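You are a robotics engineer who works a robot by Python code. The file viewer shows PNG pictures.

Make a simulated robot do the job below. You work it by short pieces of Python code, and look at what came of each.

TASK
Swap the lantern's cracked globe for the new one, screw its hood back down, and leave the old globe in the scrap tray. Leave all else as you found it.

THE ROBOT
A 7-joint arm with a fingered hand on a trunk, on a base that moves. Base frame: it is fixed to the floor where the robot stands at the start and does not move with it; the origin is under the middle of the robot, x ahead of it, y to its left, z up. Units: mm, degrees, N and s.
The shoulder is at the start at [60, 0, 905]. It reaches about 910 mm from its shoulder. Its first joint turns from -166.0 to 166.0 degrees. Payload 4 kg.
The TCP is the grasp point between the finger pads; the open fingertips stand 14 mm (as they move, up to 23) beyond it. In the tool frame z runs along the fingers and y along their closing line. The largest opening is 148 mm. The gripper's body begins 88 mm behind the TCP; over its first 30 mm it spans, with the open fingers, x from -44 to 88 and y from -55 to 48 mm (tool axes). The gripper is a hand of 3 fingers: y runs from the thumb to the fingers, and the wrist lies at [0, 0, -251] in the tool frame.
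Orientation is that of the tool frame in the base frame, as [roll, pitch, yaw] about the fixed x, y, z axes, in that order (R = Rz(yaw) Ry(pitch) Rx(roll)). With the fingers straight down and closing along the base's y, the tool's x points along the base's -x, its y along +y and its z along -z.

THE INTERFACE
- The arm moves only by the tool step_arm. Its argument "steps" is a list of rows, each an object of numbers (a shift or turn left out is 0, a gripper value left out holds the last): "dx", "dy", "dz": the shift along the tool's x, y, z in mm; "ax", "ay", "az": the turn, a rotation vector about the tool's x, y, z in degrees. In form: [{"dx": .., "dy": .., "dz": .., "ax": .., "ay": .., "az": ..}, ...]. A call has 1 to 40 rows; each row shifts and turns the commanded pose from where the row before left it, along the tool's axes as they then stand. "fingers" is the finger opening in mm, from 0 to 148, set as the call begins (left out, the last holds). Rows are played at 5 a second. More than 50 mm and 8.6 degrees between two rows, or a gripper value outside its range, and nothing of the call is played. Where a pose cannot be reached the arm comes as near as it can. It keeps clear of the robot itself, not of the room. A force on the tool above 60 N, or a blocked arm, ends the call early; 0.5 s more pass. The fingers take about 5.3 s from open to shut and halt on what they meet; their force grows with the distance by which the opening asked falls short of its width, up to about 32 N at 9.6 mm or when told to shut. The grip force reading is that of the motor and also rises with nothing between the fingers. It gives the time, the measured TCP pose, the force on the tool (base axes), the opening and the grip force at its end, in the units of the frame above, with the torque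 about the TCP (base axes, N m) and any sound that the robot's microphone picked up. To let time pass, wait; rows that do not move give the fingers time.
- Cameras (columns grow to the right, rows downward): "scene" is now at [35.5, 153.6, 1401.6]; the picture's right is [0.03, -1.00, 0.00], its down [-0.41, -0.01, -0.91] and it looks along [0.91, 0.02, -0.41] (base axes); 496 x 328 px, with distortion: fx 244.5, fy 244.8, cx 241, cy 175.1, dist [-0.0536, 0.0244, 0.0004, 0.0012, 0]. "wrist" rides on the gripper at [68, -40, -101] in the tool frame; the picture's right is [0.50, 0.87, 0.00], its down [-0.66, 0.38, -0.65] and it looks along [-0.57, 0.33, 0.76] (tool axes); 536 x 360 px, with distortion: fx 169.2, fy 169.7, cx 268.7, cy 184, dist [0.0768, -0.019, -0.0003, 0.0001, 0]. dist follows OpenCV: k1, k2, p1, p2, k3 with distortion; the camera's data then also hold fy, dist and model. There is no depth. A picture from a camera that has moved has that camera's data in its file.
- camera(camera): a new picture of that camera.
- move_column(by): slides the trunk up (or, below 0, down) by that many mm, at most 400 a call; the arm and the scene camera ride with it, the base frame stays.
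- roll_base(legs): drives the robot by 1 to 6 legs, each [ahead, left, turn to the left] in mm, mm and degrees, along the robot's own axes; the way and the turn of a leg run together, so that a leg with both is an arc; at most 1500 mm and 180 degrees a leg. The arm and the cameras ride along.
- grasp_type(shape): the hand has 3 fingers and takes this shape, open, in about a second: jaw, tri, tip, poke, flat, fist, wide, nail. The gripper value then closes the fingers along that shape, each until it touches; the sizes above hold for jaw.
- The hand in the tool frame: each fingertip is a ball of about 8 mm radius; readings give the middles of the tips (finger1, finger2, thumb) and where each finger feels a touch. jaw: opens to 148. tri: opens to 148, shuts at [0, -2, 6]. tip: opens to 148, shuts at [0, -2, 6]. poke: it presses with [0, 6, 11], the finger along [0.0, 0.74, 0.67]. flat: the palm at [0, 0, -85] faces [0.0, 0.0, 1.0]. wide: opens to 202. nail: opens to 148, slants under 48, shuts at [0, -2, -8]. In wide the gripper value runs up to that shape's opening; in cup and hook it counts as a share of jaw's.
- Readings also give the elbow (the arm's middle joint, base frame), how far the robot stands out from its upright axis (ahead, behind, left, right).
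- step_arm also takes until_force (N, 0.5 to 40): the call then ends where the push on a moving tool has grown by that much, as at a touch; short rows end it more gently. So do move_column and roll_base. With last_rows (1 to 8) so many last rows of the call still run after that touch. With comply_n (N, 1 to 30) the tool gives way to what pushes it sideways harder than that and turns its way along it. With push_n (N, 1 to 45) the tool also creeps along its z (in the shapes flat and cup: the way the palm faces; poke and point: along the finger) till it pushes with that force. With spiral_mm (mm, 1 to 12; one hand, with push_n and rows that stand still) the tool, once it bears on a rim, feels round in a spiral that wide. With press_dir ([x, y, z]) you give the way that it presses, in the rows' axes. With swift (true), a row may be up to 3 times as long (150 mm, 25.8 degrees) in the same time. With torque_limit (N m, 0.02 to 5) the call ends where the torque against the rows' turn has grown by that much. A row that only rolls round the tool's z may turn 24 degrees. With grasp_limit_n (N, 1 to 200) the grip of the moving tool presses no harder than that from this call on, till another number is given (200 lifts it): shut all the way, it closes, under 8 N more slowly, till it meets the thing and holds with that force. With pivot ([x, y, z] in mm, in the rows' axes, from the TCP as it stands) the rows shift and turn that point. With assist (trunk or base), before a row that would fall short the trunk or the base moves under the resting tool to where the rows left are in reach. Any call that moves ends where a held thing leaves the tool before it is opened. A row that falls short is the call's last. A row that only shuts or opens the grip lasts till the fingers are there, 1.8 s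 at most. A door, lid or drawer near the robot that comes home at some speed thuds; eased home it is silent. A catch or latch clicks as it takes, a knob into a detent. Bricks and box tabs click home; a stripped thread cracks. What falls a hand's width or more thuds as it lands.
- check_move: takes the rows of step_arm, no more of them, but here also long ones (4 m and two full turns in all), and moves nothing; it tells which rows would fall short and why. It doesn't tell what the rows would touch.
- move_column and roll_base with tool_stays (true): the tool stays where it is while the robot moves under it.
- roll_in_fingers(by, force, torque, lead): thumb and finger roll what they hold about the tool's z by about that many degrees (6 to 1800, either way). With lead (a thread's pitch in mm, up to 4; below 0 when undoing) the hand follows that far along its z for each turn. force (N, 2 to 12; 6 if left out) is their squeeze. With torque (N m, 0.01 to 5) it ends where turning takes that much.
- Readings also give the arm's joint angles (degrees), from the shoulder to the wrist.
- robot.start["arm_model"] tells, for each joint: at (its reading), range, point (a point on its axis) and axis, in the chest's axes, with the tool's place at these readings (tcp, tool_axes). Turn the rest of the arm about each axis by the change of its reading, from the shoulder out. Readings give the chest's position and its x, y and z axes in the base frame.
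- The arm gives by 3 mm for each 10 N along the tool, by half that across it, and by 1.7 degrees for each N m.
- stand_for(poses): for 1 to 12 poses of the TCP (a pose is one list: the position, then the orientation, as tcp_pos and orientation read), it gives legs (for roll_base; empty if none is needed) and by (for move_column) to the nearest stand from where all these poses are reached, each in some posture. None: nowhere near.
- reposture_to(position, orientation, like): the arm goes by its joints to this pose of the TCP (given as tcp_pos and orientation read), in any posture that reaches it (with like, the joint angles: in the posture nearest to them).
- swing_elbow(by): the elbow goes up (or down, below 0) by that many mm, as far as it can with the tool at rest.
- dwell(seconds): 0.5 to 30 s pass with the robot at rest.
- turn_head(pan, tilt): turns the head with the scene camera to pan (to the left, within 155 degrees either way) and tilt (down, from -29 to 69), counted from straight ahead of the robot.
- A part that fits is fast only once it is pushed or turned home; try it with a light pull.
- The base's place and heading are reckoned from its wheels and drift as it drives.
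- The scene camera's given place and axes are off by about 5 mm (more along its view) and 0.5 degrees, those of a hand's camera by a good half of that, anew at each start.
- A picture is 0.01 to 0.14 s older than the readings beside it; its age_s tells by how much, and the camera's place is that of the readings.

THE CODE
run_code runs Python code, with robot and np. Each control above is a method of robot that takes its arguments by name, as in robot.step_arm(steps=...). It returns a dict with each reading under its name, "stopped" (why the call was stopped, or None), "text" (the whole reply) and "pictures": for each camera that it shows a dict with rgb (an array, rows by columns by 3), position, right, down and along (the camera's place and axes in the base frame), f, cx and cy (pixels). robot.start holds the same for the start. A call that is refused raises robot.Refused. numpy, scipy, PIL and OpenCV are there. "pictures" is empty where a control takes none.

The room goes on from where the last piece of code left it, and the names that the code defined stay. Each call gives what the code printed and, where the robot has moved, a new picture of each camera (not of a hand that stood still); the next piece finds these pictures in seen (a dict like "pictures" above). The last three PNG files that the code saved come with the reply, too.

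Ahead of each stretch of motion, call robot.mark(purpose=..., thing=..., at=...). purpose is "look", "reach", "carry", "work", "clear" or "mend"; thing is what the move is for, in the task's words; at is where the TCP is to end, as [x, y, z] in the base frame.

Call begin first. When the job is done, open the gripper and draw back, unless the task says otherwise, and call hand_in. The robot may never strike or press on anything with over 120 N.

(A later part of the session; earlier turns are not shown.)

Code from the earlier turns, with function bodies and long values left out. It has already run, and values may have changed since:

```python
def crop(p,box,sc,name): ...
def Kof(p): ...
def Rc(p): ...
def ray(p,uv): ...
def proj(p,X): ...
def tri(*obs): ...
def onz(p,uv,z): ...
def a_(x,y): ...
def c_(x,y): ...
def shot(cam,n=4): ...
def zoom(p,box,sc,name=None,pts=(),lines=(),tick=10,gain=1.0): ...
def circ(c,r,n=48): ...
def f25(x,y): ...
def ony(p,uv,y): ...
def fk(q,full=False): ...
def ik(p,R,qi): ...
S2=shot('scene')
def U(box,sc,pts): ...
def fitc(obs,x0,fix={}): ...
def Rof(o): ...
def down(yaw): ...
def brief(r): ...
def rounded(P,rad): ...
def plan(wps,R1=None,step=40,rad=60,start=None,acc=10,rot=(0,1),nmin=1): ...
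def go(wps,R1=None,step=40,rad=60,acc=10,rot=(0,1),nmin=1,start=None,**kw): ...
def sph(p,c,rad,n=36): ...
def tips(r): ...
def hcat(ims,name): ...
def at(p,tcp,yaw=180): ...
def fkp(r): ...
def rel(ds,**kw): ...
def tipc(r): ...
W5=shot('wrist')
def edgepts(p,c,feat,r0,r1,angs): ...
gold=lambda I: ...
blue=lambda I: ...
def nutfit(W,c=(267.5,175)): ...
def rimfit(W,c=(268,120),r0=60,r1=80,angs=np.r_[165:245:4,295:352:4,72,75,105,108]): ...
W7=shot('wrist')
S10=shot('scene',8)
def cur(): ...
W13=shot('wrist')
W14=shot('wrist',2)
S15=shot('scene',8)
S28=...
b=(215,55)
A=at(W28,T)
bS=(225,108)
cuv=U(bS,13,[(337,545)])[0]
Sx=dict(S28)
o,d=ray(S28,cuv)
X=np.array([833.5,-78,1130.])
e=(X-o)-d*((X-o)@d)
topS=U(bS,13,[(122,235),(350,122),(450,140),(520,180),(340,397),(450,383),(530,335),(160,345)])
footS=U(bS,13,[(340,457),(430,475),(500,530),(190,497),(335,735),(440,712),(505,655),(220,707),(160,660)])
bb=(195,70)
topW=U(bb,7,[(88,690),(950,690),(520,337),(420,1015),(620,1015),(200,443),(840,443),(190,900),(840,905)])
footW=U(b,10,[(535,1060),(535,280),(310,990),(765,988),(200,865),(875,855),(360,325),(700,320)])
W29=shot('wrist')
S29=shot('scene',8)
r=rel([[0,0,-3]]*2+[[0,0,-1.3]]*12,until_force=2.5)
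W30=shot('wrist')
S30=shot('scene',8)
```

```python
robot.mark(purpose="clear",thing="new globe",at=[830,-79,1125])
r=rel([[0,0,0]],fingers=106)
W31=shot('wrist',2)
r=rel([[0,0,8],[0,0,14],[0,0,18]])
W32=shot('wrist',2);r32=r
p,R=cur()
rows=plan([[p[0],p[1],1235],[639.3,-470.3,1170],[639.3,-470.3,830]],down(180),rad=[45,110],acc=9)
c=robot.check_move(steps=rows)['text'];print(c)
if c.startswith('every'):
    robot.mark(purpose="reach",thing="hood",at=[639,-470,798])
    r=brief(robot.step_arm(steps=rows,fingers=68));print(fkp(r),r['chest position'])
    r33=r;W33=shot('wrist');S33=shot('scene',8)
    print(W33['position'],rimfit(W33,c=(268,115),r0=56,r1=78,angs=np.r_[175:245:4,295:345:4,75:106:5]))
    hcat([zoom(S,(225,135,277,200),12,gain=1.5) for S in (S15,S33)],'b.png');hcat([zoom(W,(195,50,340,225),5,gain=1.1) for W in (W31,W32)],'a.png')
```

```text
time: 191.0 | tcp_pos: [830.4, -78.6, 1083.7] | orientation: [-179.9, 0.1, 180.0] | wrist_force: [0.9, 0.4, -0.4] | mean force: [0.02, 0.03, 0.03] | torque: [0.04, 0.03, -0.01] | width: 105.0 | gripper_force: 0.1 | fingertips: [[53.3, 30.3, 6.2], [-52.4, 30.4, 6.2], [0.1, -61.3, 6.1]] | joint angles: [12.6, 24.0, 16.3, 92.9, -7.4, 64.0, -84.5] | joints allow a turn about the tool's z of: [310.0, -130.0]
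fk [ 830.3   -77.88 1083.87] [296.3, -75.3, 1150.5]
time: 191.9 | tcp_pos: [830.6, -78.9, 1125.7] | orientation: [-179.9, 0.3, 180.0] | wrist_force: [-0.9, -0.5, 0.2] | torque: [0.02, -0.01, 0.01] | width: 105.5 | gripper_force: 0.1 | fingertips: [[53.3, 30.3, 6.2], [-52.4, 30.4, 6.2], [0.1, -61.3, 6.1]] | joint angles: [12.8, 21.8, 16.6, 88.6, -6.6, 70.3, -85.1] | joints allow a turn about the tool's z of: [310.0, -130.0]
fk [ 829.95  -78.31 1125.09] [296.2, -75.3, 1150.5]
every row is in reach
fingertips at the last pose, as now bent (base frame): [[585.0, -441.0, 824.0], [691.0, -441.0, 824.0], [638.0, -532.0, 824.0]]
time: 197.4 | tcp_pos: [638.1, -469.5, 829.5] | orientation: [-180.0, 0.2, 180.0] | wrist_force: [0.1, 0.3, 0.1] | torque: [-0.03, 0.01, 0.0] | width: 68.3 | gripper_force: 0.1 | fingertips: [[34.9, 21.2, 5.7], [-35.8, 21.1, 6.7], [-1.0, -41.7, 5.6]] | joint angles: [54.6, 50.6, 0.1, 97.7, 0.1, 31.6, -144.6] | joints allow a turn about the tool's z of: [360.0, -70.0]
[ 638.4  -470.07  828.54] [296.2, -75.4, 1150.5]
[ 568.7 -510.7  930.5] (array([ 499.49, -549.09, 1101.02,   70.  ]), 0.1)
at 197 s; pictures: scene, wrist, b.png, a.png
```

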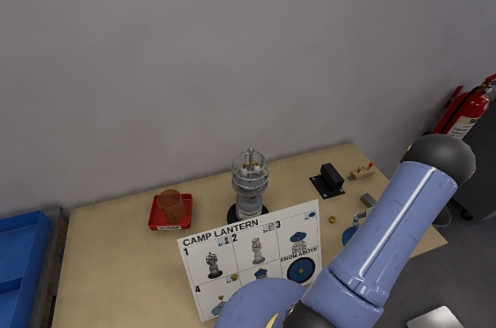

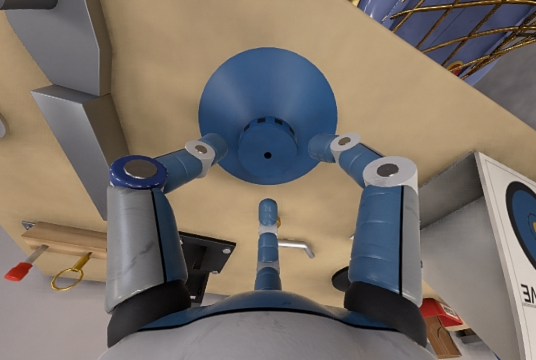

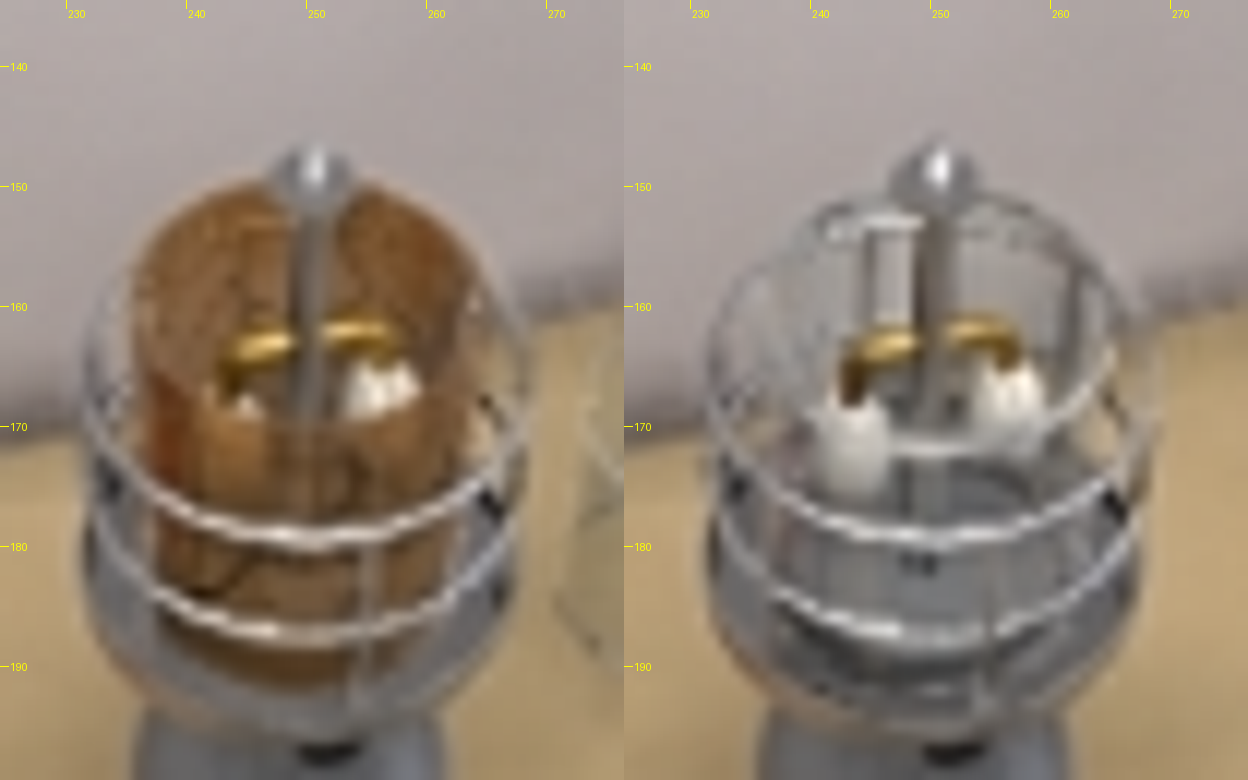

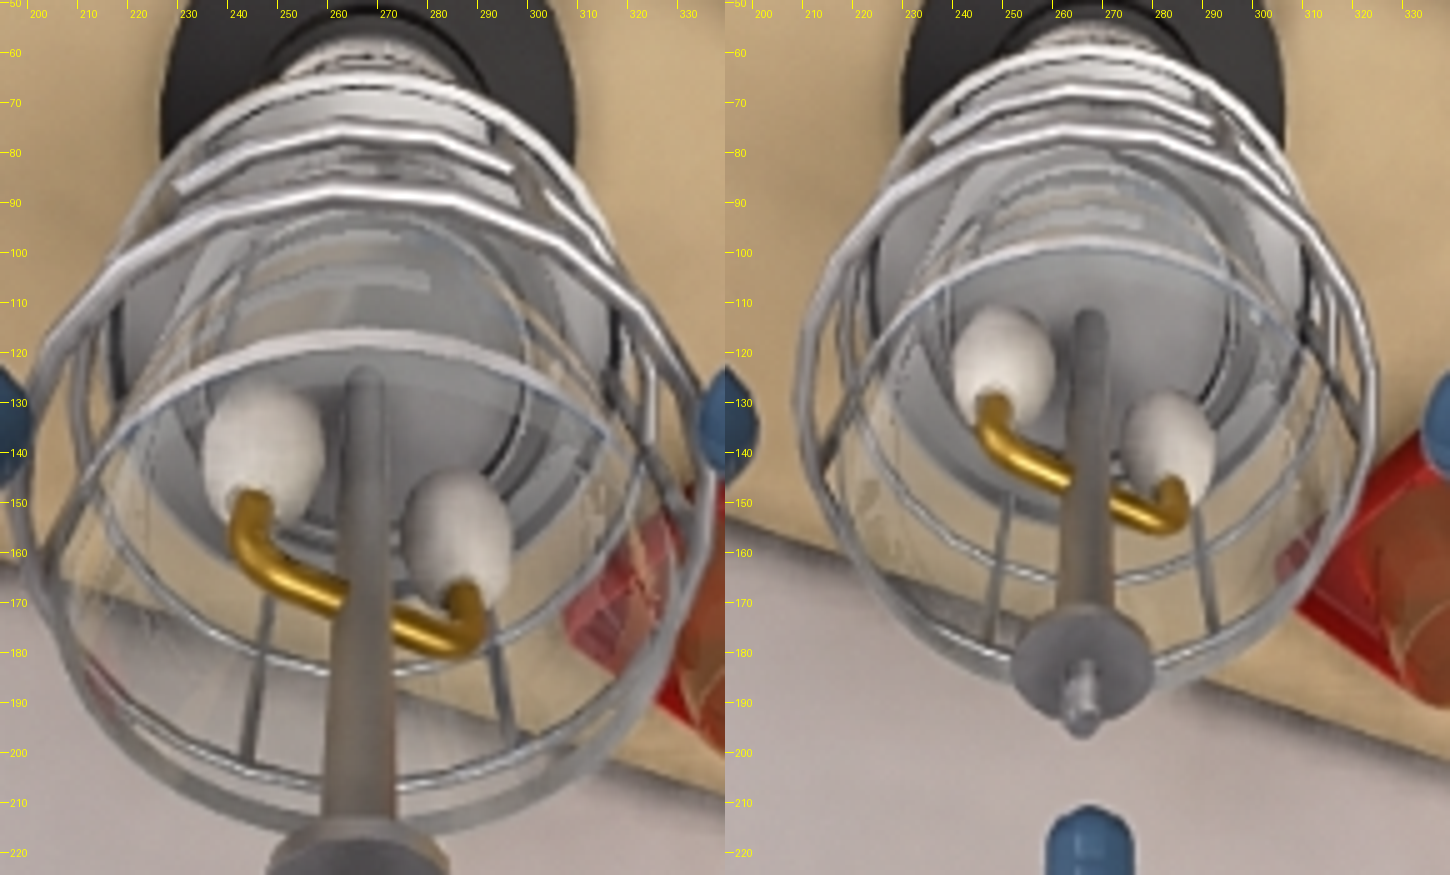

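```python
r=go([[639.5,-470.3,797.5]],down(180),step=12,acc=4)
r=rel([[0,0,0]]*2,fingers=0,grasp_limit_n=10);print(tipc(r))
W34=shot('wrist',2)
if 47<r['width']<55 and len(r['touch'])==3:
    p,R=cur()
    rows=plan([[p[0],p[1],1190],[833.7,-76.8,1255],[833.7,-76.8,1148]],down(180),rad=[110,45],acc=6,step=38)
    c=robot.check_move(steps=rows)['text'];print(len(rows),c)
    if c.startswith('every'):
        robot.mark(purpose="carry",thing="hood",at=[834,-77,1130])
        r=brief(robot.step_arm(steps=rows));print(fkp(r),r['chest position'],tipc(r))
        r35=r;W35=shot('wrist');S35=shot('scene',8);print(W35['position'],W14['position'])
        hcat([zoom(W,(180,15,360,220),4,gain=1.3) for W in (W14,W35)],'a.png')
```

```text
time: 198.6 | tcp_pos: [639.2, -471.3, 797.2] | orientation: [179.9, -0.3, 180.0] | wrist_force: [0.0, -0.2, -0.4] | torque: [0.02, -0.02, -0.02] | width: 68.3 | gripper_force: 0.0 | fingertips: [[34.9, 21.2, 5.7], [-35.8, 21.1, 6.7], [-1.0, -41.7, 5.6]] | joint angles: [54.3, 55.2, 0.0, 95.5, -0.4, 29.6, -143.9] | joints allow a turn about the tool's z of: [360.0, -70.0]
time: 200.4 | tcp_pos: [639.2, -471.3, 797.3] | orientation: [179.9, -0.3, 180.0] | wrist_force: [-0.7, 0.5, 0.1] | mean force: [0.29, -0.07, 0.15] | torque: [-0.02, -0.01, 0.02] | width: 50.6 | gripper_force: 10.4 | fingertips: [[27.9, 16.8, 6.3], [-28.7, 15.9, 5.6], [-0.1, -31.5, 6.0]] | touch: [[23.9, 13.7, 5.9], [-23.2, 14.0, 6.0], [0.0, -26.9, 6.4]] | joint angles: [54.3, 55.2, 0.0, 95.6, -0.4, 29.5, -143.9] | joints allow a turn about the tool's z of: [360.0, -70.0]
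fk [ 639.28 -470.49  796.7 ] [296.3, -75.5, 1150.5]
(array([-0.15,  0.8 ]), np.float64(32.29652562715902))
29 every row is in reach
fingertips at the last pose, as now bent (base frame): [[806.0, -59.0, 1141.0], [863.0, -60.0, 1141.0], [835.0, -108.0, 1141.0]]
time: 206.7 | tcp_pos: [835.3, -76.3, 1145.4] | orientation: [-179.9, -0.2, 179.9] | wrist_force: [0.4, -0.4, -0.8] | torque: [-0.02, -0.02, 0.01] | width: 50.0 | gripper_force: 10.3 | fingertips: [[29.1, 15.7, 5.8], [-26.8, 16.4, 6.3], [-0.4, -32.6, 6.5]] | touch: [[24.6, 13.1, 4.7], [-23.2, 13.4, 5.3], [-0.5, -27.3, 6.1]] | joint angles: [12.3, 22.4, 16.8, 83.8, -6.6, 75.1, -84.9] | joints allow a turn about the tool's z of: [270.0, -130.0]
[ 835.1   -75.91 1146.96] [295.9, -75.8, 1149.6] (array([ 0.95, -0.26]), np.float64(32.3648677969895))
[ 767.4 -115.9 1247.5] [ 765.8 -117.  1248.8]
at 207 s; pictures: scene, wrist, a.png
```

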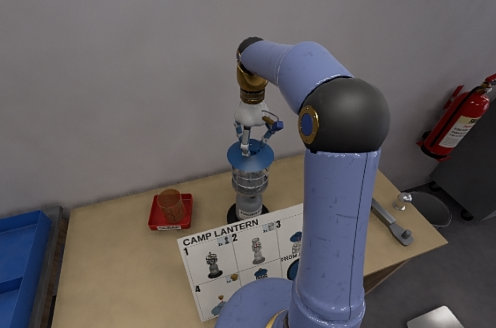

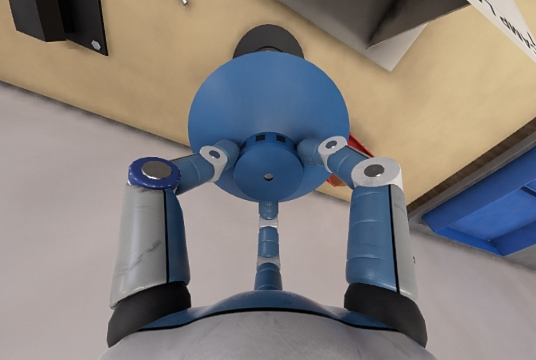

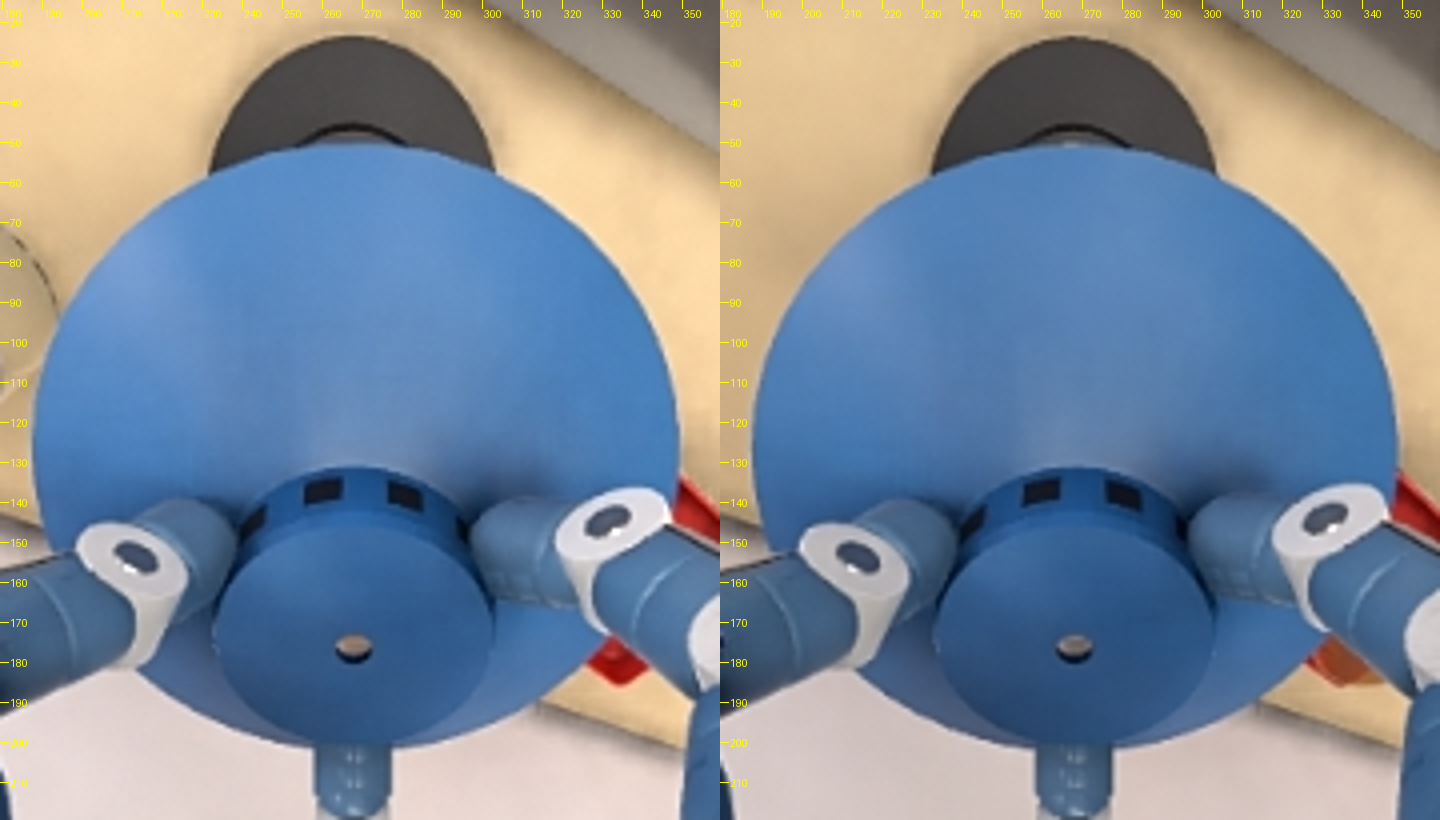

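```python
r=rel([[-0.7,-0.5,-1.5],[-0.3,-0.3,-1.5]]+[[0,0,-1.3]]*14,until_force=2.5)
r36=r;W36=shot('wrist');print(W36['position'])
hcat([zoom(W,(225,120,310,210),8,gain=1.3) for W in (W13,W36)],'a.png')
```

```text
time: 210.1 | tcp_pos: [833.6, -77.3, 1129.4] | orientation: [-179.9, -0.2, -180.0] | wrist_force: [-0.3, 0.2, -2.1] | torque: [0.0, 0.01, 0.01] | width: 50.2 | gripper_force: 9.7 | fingertips: [[29.1, 15.7, 5.8], [-28.5, 15.9, 6.0], [-0.4, -32.6, 6.5]] | touch: [[23.7, 13.2, 5.3], [-23.6, 12.6, 6.4], [-0.5, -27.0, 6.2]] | joint angles: [12.5, 22.7, 16.7, 86.2, -6.8, 72.3, -84.9] | joints allow a turn about the tool's z of: [310.0, -130.0] | stopped in row 15: the force on the tool changed by as much as was asked; the commanded pose now lies on the row's line, as far along as the tool got
fk [ 834.4   -77.33 1131.1 ] [295.8, -75.7, 1149.6]
[ 766.1 -115.6 1231.5]
at 210 s; pictures: scene, wrist, a.png
```

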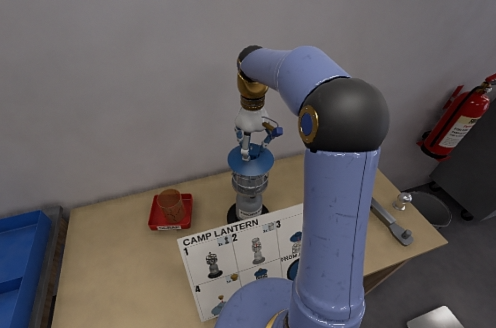

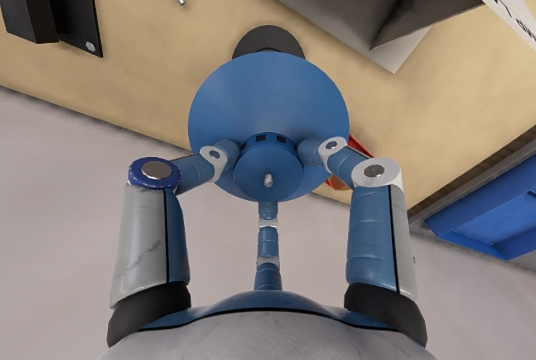

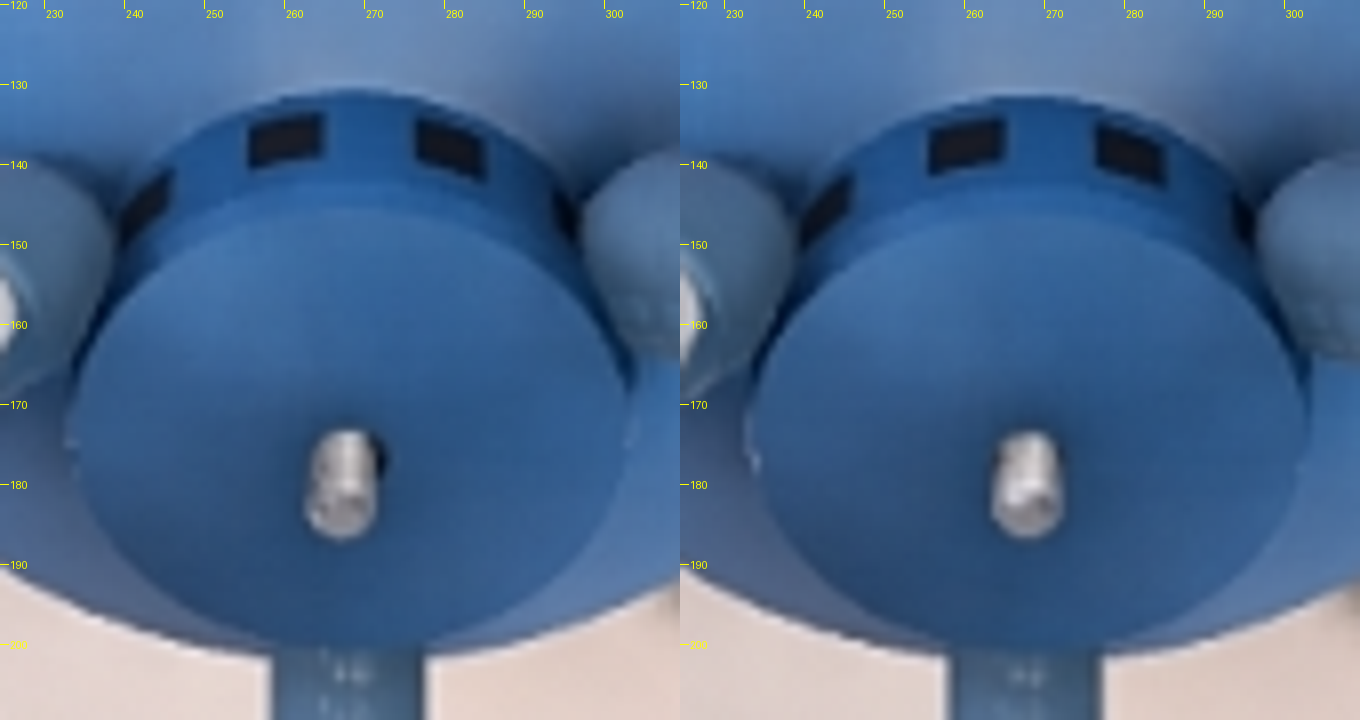

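```python
robot.mark(purpose="clear",thing="hood",at=[834,-77,1160])
r=rel([[0,0,0]],fingers=64)
r=rel([[0,0,10],[0,0,18]])
W37=shot('wrist',3);r37=r
p,R=cur()
rows=plan([[p[0],p[1],1215],[749,-400.5,1150],[749,-400.5,808]],down(180),rad=[40,120],acc=9)
c=robot.check_move(steps=rows)['text'];print(c)
if c.startswith('every'):
    robot.mark(purpose="reach",thing="hood nut",at=[749,-400.5,780])
    r=brief(robot.step_arm(steps=rows,fingers=40));print(fkp(r),r['chest position'])
    r38=r;W38=shot('wrist');S38=shot('scene',8);print(W38['position'])
    hcat([zoom(S,(222,135,280,200),11,gain=1.5) for S in (S10,S38)],'b.png');hcat([zoom(W,(225,110,310,200),8,gain=1.3) for W in (W37,W38)],'a.png')
```

```text
time: 211.3 | tcp_pos: [833.7, -77.3, 1129.0] | orientation: [-179.9, -0.1, -180.0] | wrist_force: [0.9, -0.1, -1.4] | mean force: [-0.04, -0.23, 0.07] | torque: [0.0, -0.03, -0.01] | width: 62.9 | gripper_force: 0.0 | fingertips: [[34.5, 20.4, 6.2], [-33.2, 20.2, 6.0], [-0.4, -39.9, 5.9]] | joint angles: [12.5, 22.7, 16.7, 86.2, -6.8, 72.3, -84.9] | joints allow a turn about the tool's z of: [310.0, -130.0]
fk [ 834.4   -77.33 1131.1 ] [295.7, -75.7, 1149.6]
time: 212.2 | tcp_pos: [834.1, -76.7, 1158.1] | orientation: [-179.9, -0.1, -180.0] | wrist_force: [0.1, -0.3, 0.6] | torque: [0.02, 0.0, 0.02] | width: 63.0 | gripper_force: 0.1 | fingertips: [[34.5, 20.4, 6.2], [-34.7, 19.4, 6.5], [-0.4, -39.9, 5.9]] | joint angles: [12.4, 21.9, 16.9, 82.4, -6.4, 76.8, -85.2] | joints allow a turn about the tool's z of: [270.0, -130.0]
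fk [ 834.82  -76.21 1158.94] [295.8, -75.7, 1149.6]
every row is in reach
fingertips at the last pose, as now bent (base frame): [[715.0, -381.0, 802.0], [784.0, -381.0, 802.0], [749.0, -441.0, 802.0]]
time: 216.8 | tcp_pos: [749.5, -401.1, 808.4] | orientation: [179.9, 0.1, -180.0] | wrist_force: [0.4, 0.1, -0.3] | torque: [-0.02, -0.01, 0.0] | width: 39.1 | gripper_force: 0.0 | fingertips: [[23.5, 14.0, 5.9], [-23.8, 14.1, 6.4], [-0.1, -27.4, 6.4]] | joint angles: [43.0, 56.1, 4.8, 90.2, -6.8, 34.0, -124.7] | joints allow a turn about the tool's z of: [340.0, -80.0]
[ 749.8  -400.01  808.75] [295.6, -75.8, 1149.6]
[ 680.2 -440.6  908.6]
at 217 s; pictures: scene, wrist, b.png, a.png
```

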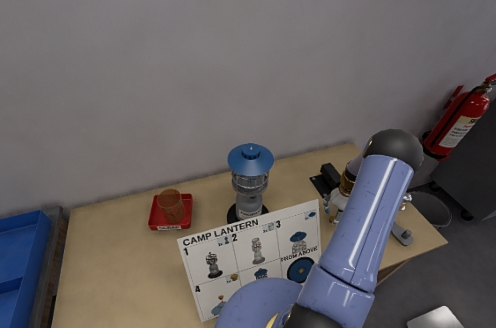

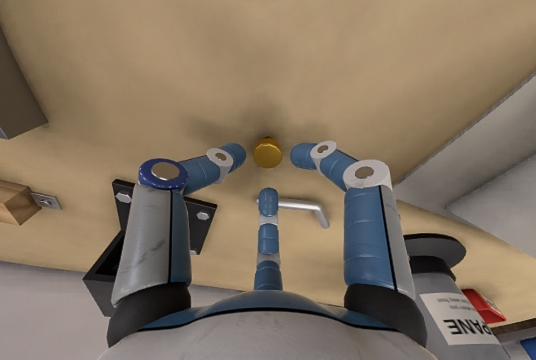

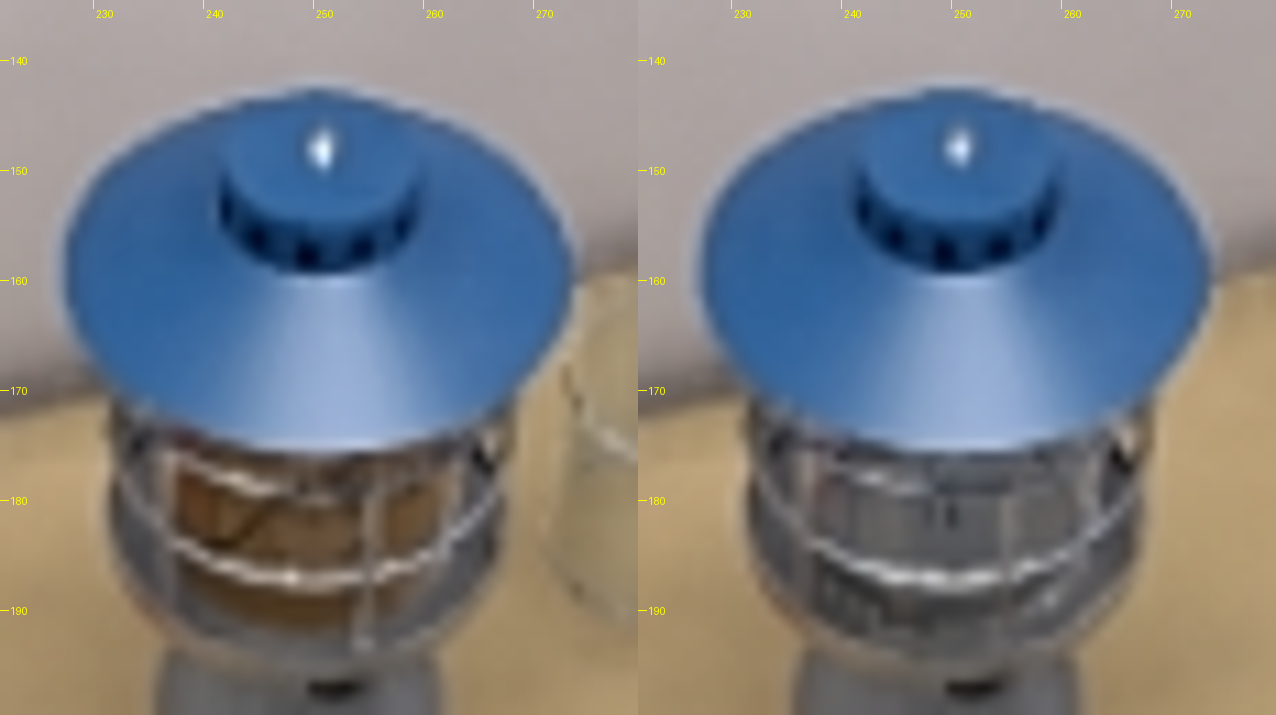

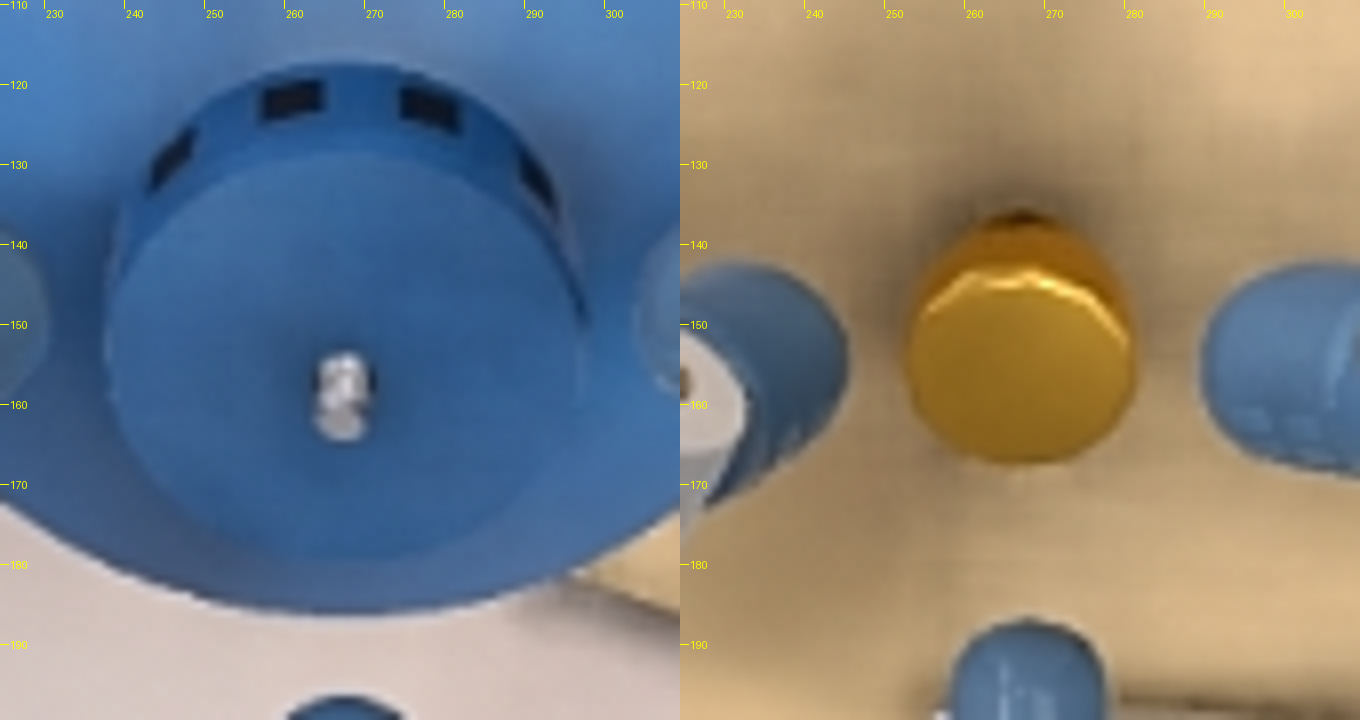

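```python
r=rel([[0.2,0,-5],[0.2,0,-9],[0,0,-9],[0,0,-5]],fingers=34)
W39=shot('wrist',2)
r=rel([[0,0,0]]*2,fingers=0,grasp_limit_n=8);print(tipc(r))
r40=r;W40=shot('wrist')
hcat([zoom(W,(240,140,295,200),9,gain=1.3) for W in (W5,W39,W40)],'a.png')
```

```text
time: 218.0 | tcp_pos: [748.5, -398.8, 781.2] | orientation: [179.9, 0.1, -180.0] | wrist_force: [0.5, -0.5, -0.7] | torque: [0.03, 0.03, 0.02] | width: 32.5 | gripper_force: 0.0 | fingertips: [[22.3, 12.2, 6.6], [-22.9, 13.0, 5.7], [0.4, -24.4, 5.6]] | joint angles: [42.9, 59.8, 4.6, 88.6, -7.2, 31.8, -124.4] | joints allow a turn about the tool's z of: [340.0, -80.0]
fk [ 750.1  -400.87  781.51] [295.7, -75.8, 1149.6]
time: 219.1 | tcp_pos: [748.7, -399.0, 780.8] | orientation: [179.9, 0.1, -180.0] | wrist_force: [-0.5, -0.4, 0.5] | mean force: [-0.12, 0.11, 0.32] | torque: [0.03, 0.03, -0.02] | width: 20.0 | gripper_force: 6.4 | fingertips: [[17.9, 10.1, 5.5], [-16.3, 10.3, 6.0], [0.2, -17.5, 6.0]] | touch: [[13.1, 7.7, 6.7], [-10.0, 6.7, 6.6], [-0.7, -13.1, 6.5]] | joint angles: [42.9, 59.9, 4.6, 88.5, -7.2, 31.8, -124.4] | joints allow a turn about the tool's z of: [340.0, -80.0]
fk [ 750.28 -401.03  780.97] [295.7, -75.9, 1149.6]
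(array([0.75, 1.62]), np.float64(19.130830784891177))
at 219 s; pictures: scene, wrist, a.png
```

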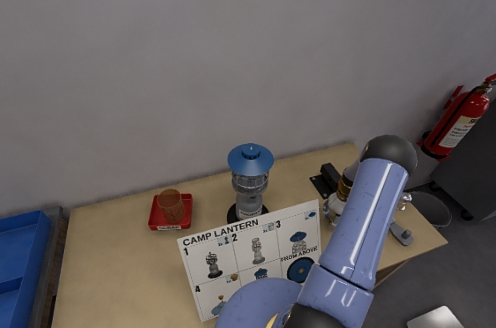

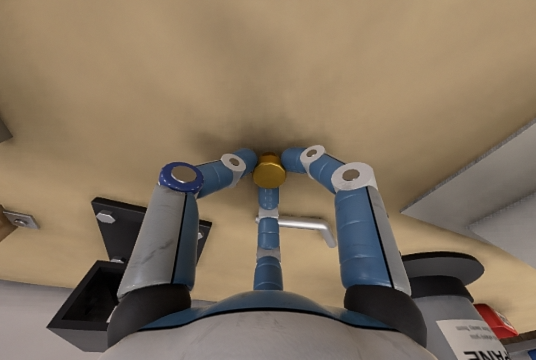

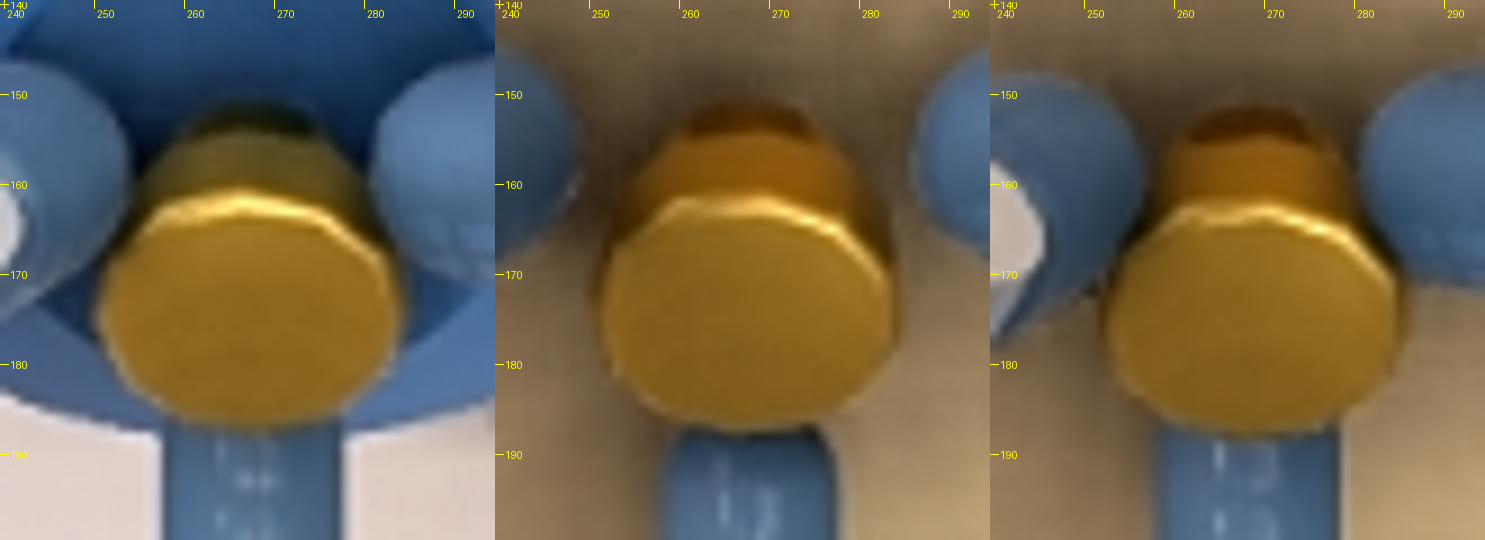

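```python
p,R=cur()
rows=plan([[p[0],p[1],1150],[834,-77.8,1250],[834,-77.8,1186]],down(180),rad=[130,45],acc=7,step=38)
c=robot.check_move(steps=rows)['text'];print(len(rows),c)
if c.startswith('every'):
    robot.mark(purpose="carry",thing="hood nut",at=[834,-78,1158])
    r=brief(robot.step_arm(steps=rows));print(fkp(r),r['chest position'],tipc(r))
    r41=r;W41=shot('wrist');S41=shot('scene',8);print(W41['position'])
    hcat([zoom(W,(240,125,295,200),11,gain=1.3) for W in (W5,W41)],'a.png')
    Z=[0,0,0]
    def rimrel(W,c,r0,r1):
        E=edgepts(W,c,blue,r0,r1,np.r_[175:245:4,295:345:4,72,75,105,108]);return fitc([(W,E)],[834,-77,1092,70],{3:70})[0][:3]-W['position']
    print('rim rel cam',rimrel(W5,(268,120),60,80),rimrel(W37,(268,118),58,78),rimrel(W41,(268,109),52,72))
    print('nut rel cam',nutfit(W5)[0][:3]-W5['position'],nutfit(W41)[0][:3]-W41['position'])
```

```text
24 every row is in reach
fingertips at the last pose, as now bent (base frame): [[818.0, -68.0, 1178.0], [851.0, -68.0, 1178.0], [835.0, -96.0, 1178.0]]
time: 224.4 | tcp_pos: [834.6, -77.9, 1183.4] | orientation: [180.0, 0.0, 179.9] | wrist_force: [-0.1, 0.4, -1.2] | torque: [0.01, 0.02, -0.02] | width: 20.7 | gripper_force: 5.6 | fingertips: [[17.9, 10.1, 5.5], [-16.3, 10.3, 6.0], [0.7, -19.1, 6.2]] | touch: [[13.6, 7.1, 7.0], [-9.8, 8.2, 6.1], [0.3, -13.1, 7.1]] | joint angles: [12.6, 21.4, 17.3, 78.6, -6.4, 80.9, -85.3] | joints allow a turn about the tool's z of: [270.0, -90.0]
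[ 835.2   -77.48 1184.65] [295.8, -75.7, 1149.1] (array([0.74, 0.54]), np.float64(19.640172735004818))
[ 767.  -117.5 1285.2]
rim rel cam [  68.57   38.34 -162.31] [  68.59   38.34 -167.63] [  67.97   39.24 -192.49]
nut rel cam [  67.75   38.02 -100.39] [  68.37   39.18 -100.68]
at 224 s; pictures: scene, wrist, a.png
```

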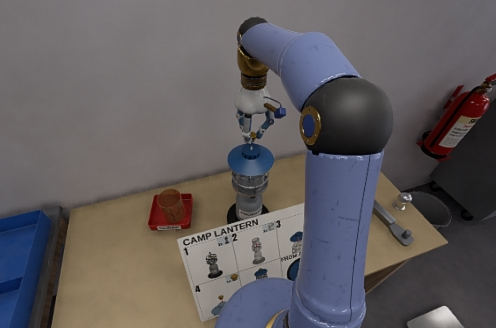

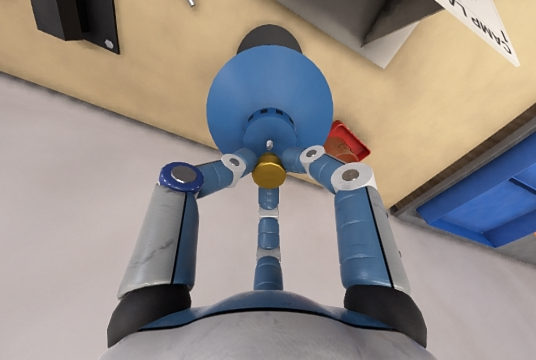

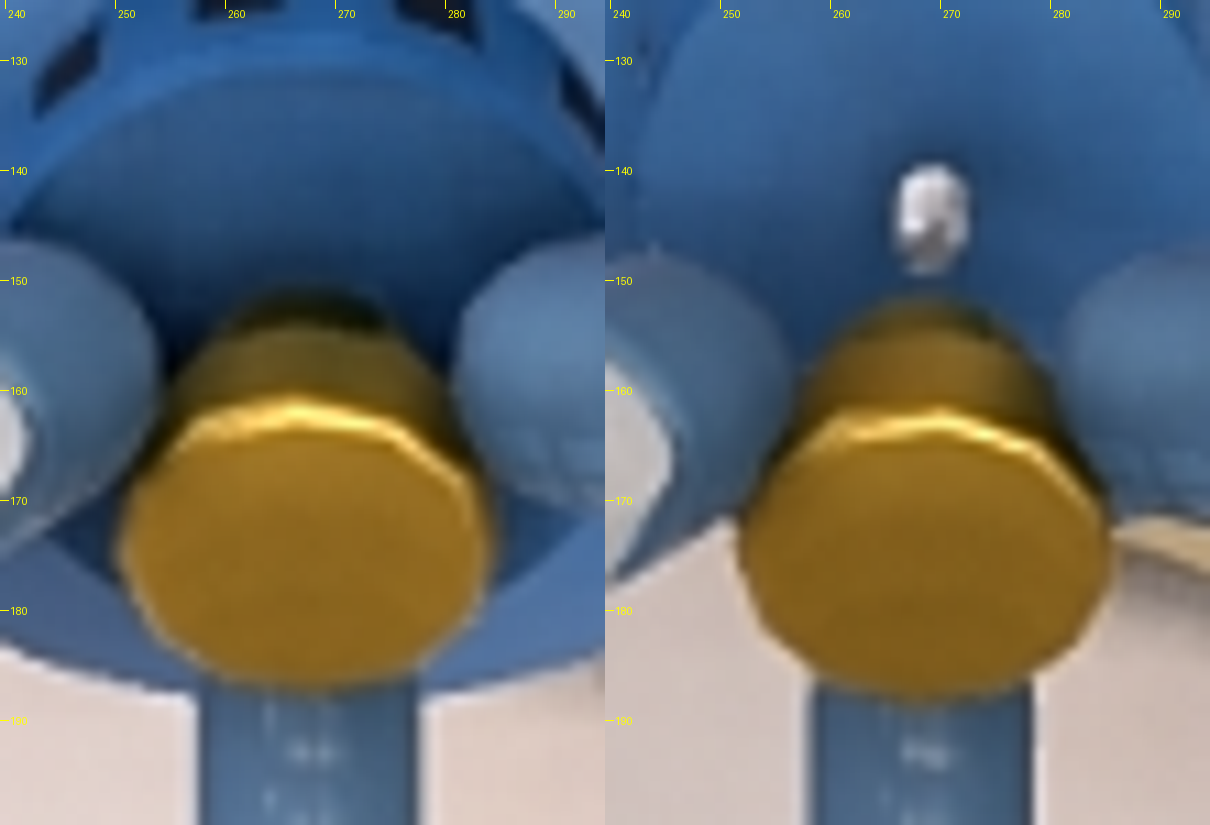

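```python
r=rel([[-0.5,-0.1,-5],[-0.5,-0.1,-5],[0,0,-5],[0,0,-3]]+[[0,0,-1]]*11,until_force=2)
r42=r;W42=shot('wrist')
def state(W):
    a=rimrel(W,(268,119),58,80);b=nutfit(W)[0][:3]-W['position'];print('rim',a,'nut',b,'nut-rim',b-a)
state(W5);state(W7);state(W42)
hcat([zoom(W,(230,115,305,205),8,gain=1.3) for W in (W5,W42)],'a.png')
```

```text
time: 228.0 | tcp_pos: [834.9, -78.0, 1155.8] | orientation: [180.0, 0.1, 179.9] | wrist_force: [-0.9, -0.1, 0.7] | torque: [0.02, 0.03, -0.03] | width: 20.7 | gripper_force: 5.5 | fingertips: [[17.9, 10.1, 5.5], [-16.3, 10.3, 6.0], [0.0, -18.2, 5.8]] | touch: [[12.4, 7.3, 7.8], [-10.7, 7.2, 7.6], [0.3, -12.7, 6.2]] | joint angles: [12.8, 21.7, 17.1, 82.9, -6.5, 76.3, -85.2] | joints allow a turn about the tool's z of: [270.0, -130.0] | stopped in row 15: the force on the tool changed by as much as was asked; the commanded pose now lies on the row's line, as far along as the tool got
fk [ 834.45  -78.08 1157.9 ] [295.7, -75.7, 1149.1]
rim [  68.57   38.34 -162.3 ] nut [  67.75   38.02 -100.39] nut-rim [-0.82 -0.32 61.91]
rim [ -14.97   77.27 -166.02] nut [ -14.8    77.03 -101.63] nut-rim [ 0.17 -0.23 64.39]
rim [  68.94   39.55 -165.36] nut [ 68.07  39.08 -99.99] nut-rim [-0.87 -0.47 65.37]
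at 228 s; pictures: scene, wrist, a.png
```

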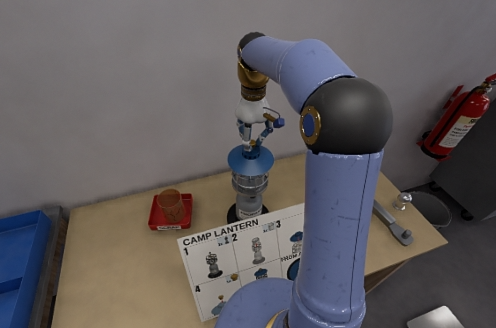

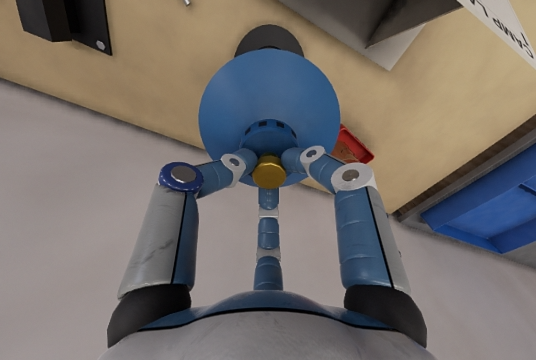

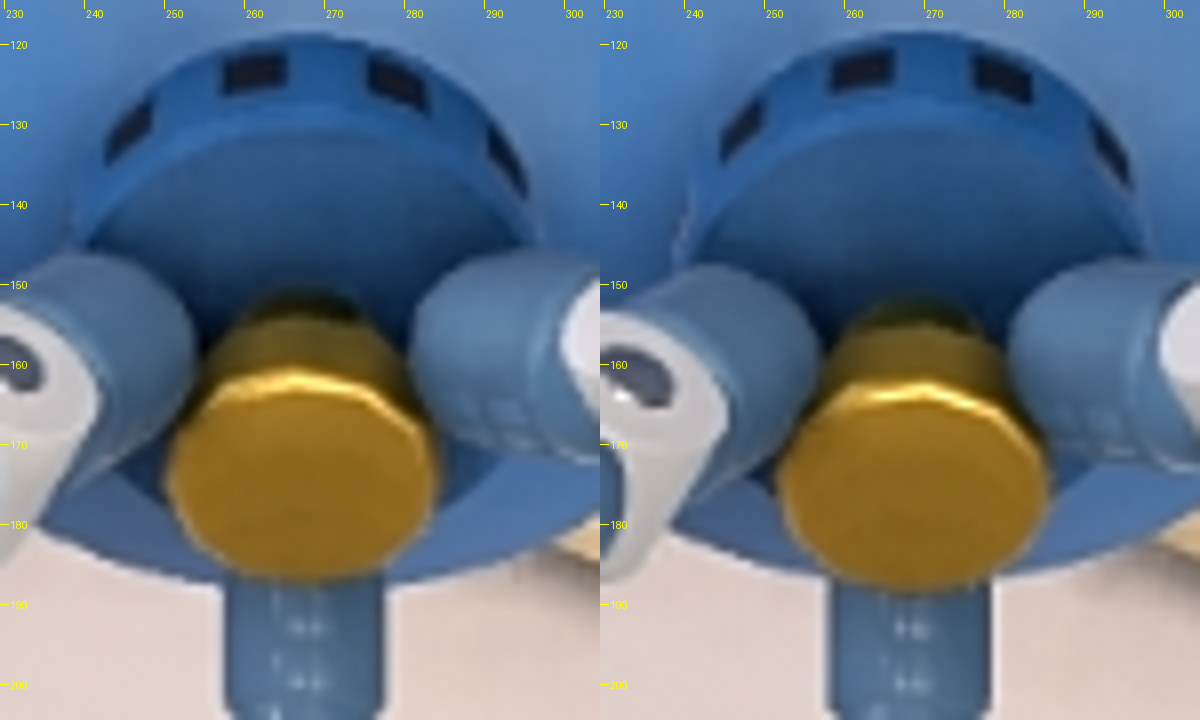

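```python
robot.mark(purpose="work",thing="hood nut",at=[834,-77,1153])
r=brief(robot.roll_in_fingers(by=1800,lead=1.0,force=8,torque=0.15));print(fkp(r),r['stopped'])
r43=r;W43=shot('wrist');S43=shot('scene',8);state(W43)
hcat([zoom(W,(230,115,305,205),8,gain=1.3) for W in (W5,W43)],'a.png')
hcat([zoom(S,(222,128,280,228),9,gain=1.4) for S in (S2,S43)],'b.png')
```

```text
time: 287.5 | tcp_pos: [834.0, -77.4, 1150.6] | orientation: [-179.3, 0.3, -70.5] | wrist_force: [0.5, -1.1, -0.9] | mean force: [0.19, 0.24, -0.9] | torque: [0.01, 0.01, -0.01] | width: 30.8 | gripper_force: 0.0 | fingertips: [[19.0, 11.2, 6.7], [-20.2, 10.6, 6.1], [-0.5, -21.2, 4.8]] | joint angles: [-18.7, 22.4, -26.2, 84.4, 10.7, 75.1, 151.9] | fingers rolled: 1330.0 | strokes: 8
[ 833.99  -77.62 1151.75] None
rim [ -59.46   53.94 -159.55] nut [-60.2   53.93 -99.15] nut-rim [-0.74 -0.01 60.4 ]
at 288 s; pictures: scene, wrist, a.png, b.png
```

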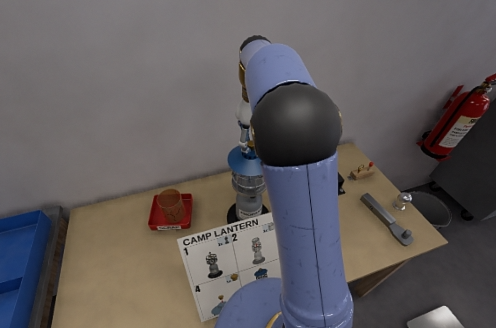

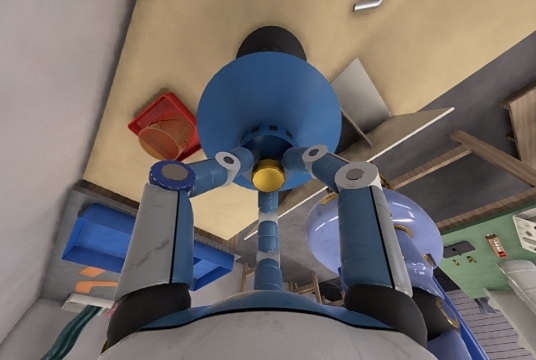

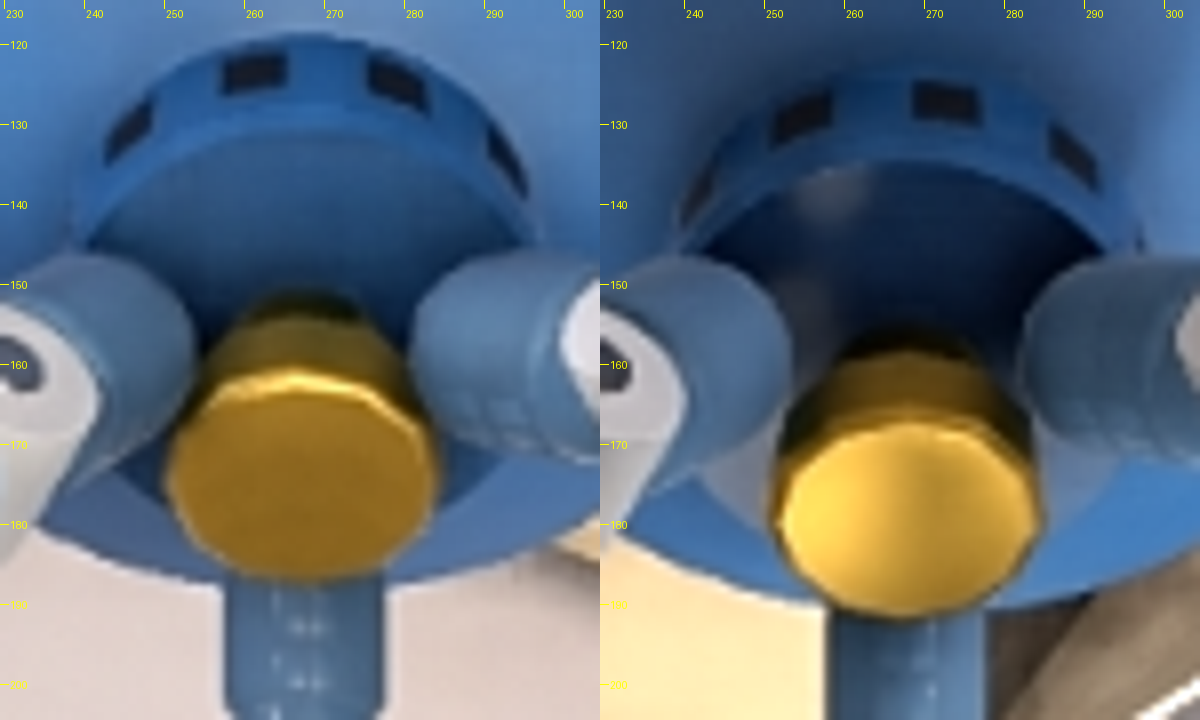

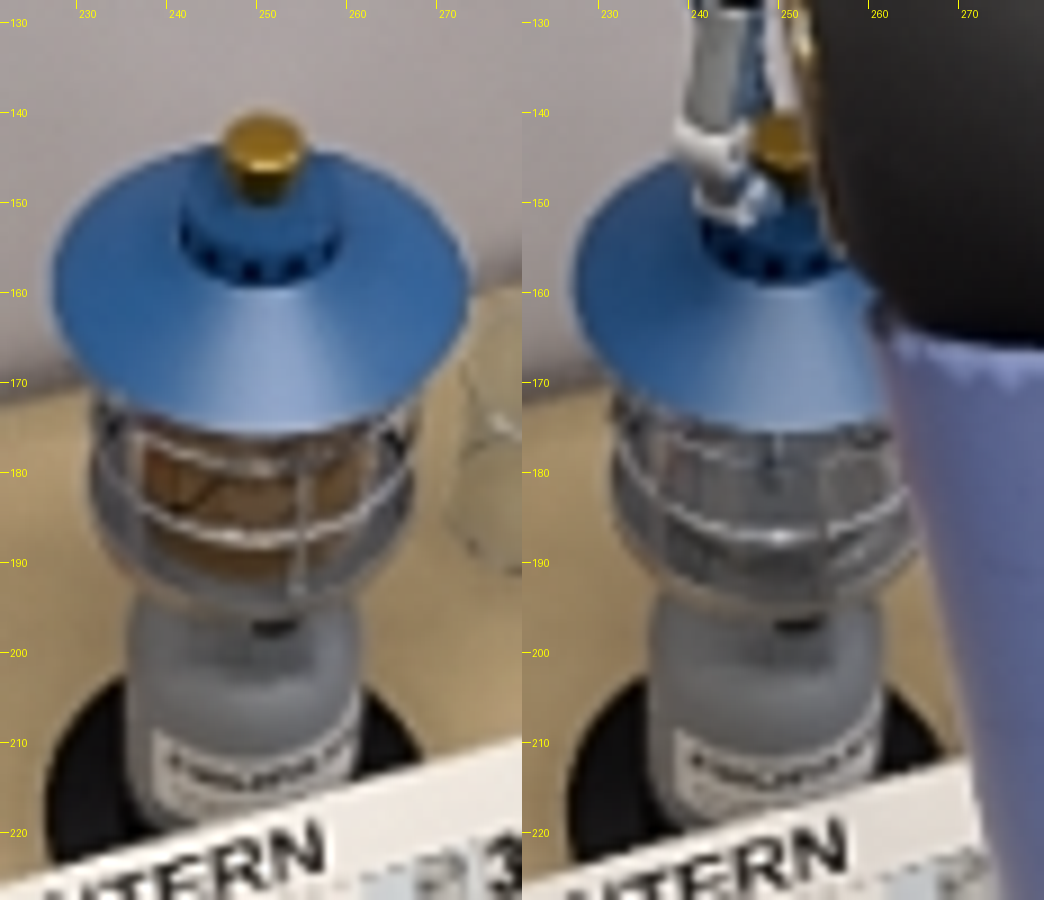

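```python
r=brief(robot.roll_in_fingers(by=540,lead=1.0,force=8,torque=0.15));print(fkp(r),r['stopped'])
r44=r;W44=shot('wrist');S44=shot('scene',8);state(W44)
hcat([zoom(W,(230,115,305,205),8,gain=1.3) for W in (W5,W44)],'a.png')
hcat([zoom(S,(222,128,280,228),9,gain=1.4) for S in (S2,S44)],'b.png')
```

```text
time: 316.9 | tcp_pos: [834.5, -77.0, 1148.8] | orientation: [179.6, 0.2, 123.5] | wrist_force: [0.2, 0.4, -0.1] | mean force: [0.29, -0.03, -0.95] | torque: [0.02, 0.01, 0.02] | width: 35.3 | gripper_force: 0.1 | fingertips: [[21.8, 12.1, 5.5], [-21.5, 13.0, 5.8], [-0.2, -25.0, 5.9]] | joint angles: [4.5, 21.1, 5.7, 84.5, -2.2, 74.2, -32.1] | fingers rolled: 221.0 | strokes: 4 | stopped: the twist at the wrist rose to the torque asked for
[ 834.25  -78.1  1148.79] the twist at the wrist rose to the torque asked for
rim [  70.76  -36.43 -156.59] nut [ 68.06 -35.23 -92.89] nut-rim [-2.7  1.2 63.7]
at 317 s; pictures: scene, wrist, a.png, b.png
```

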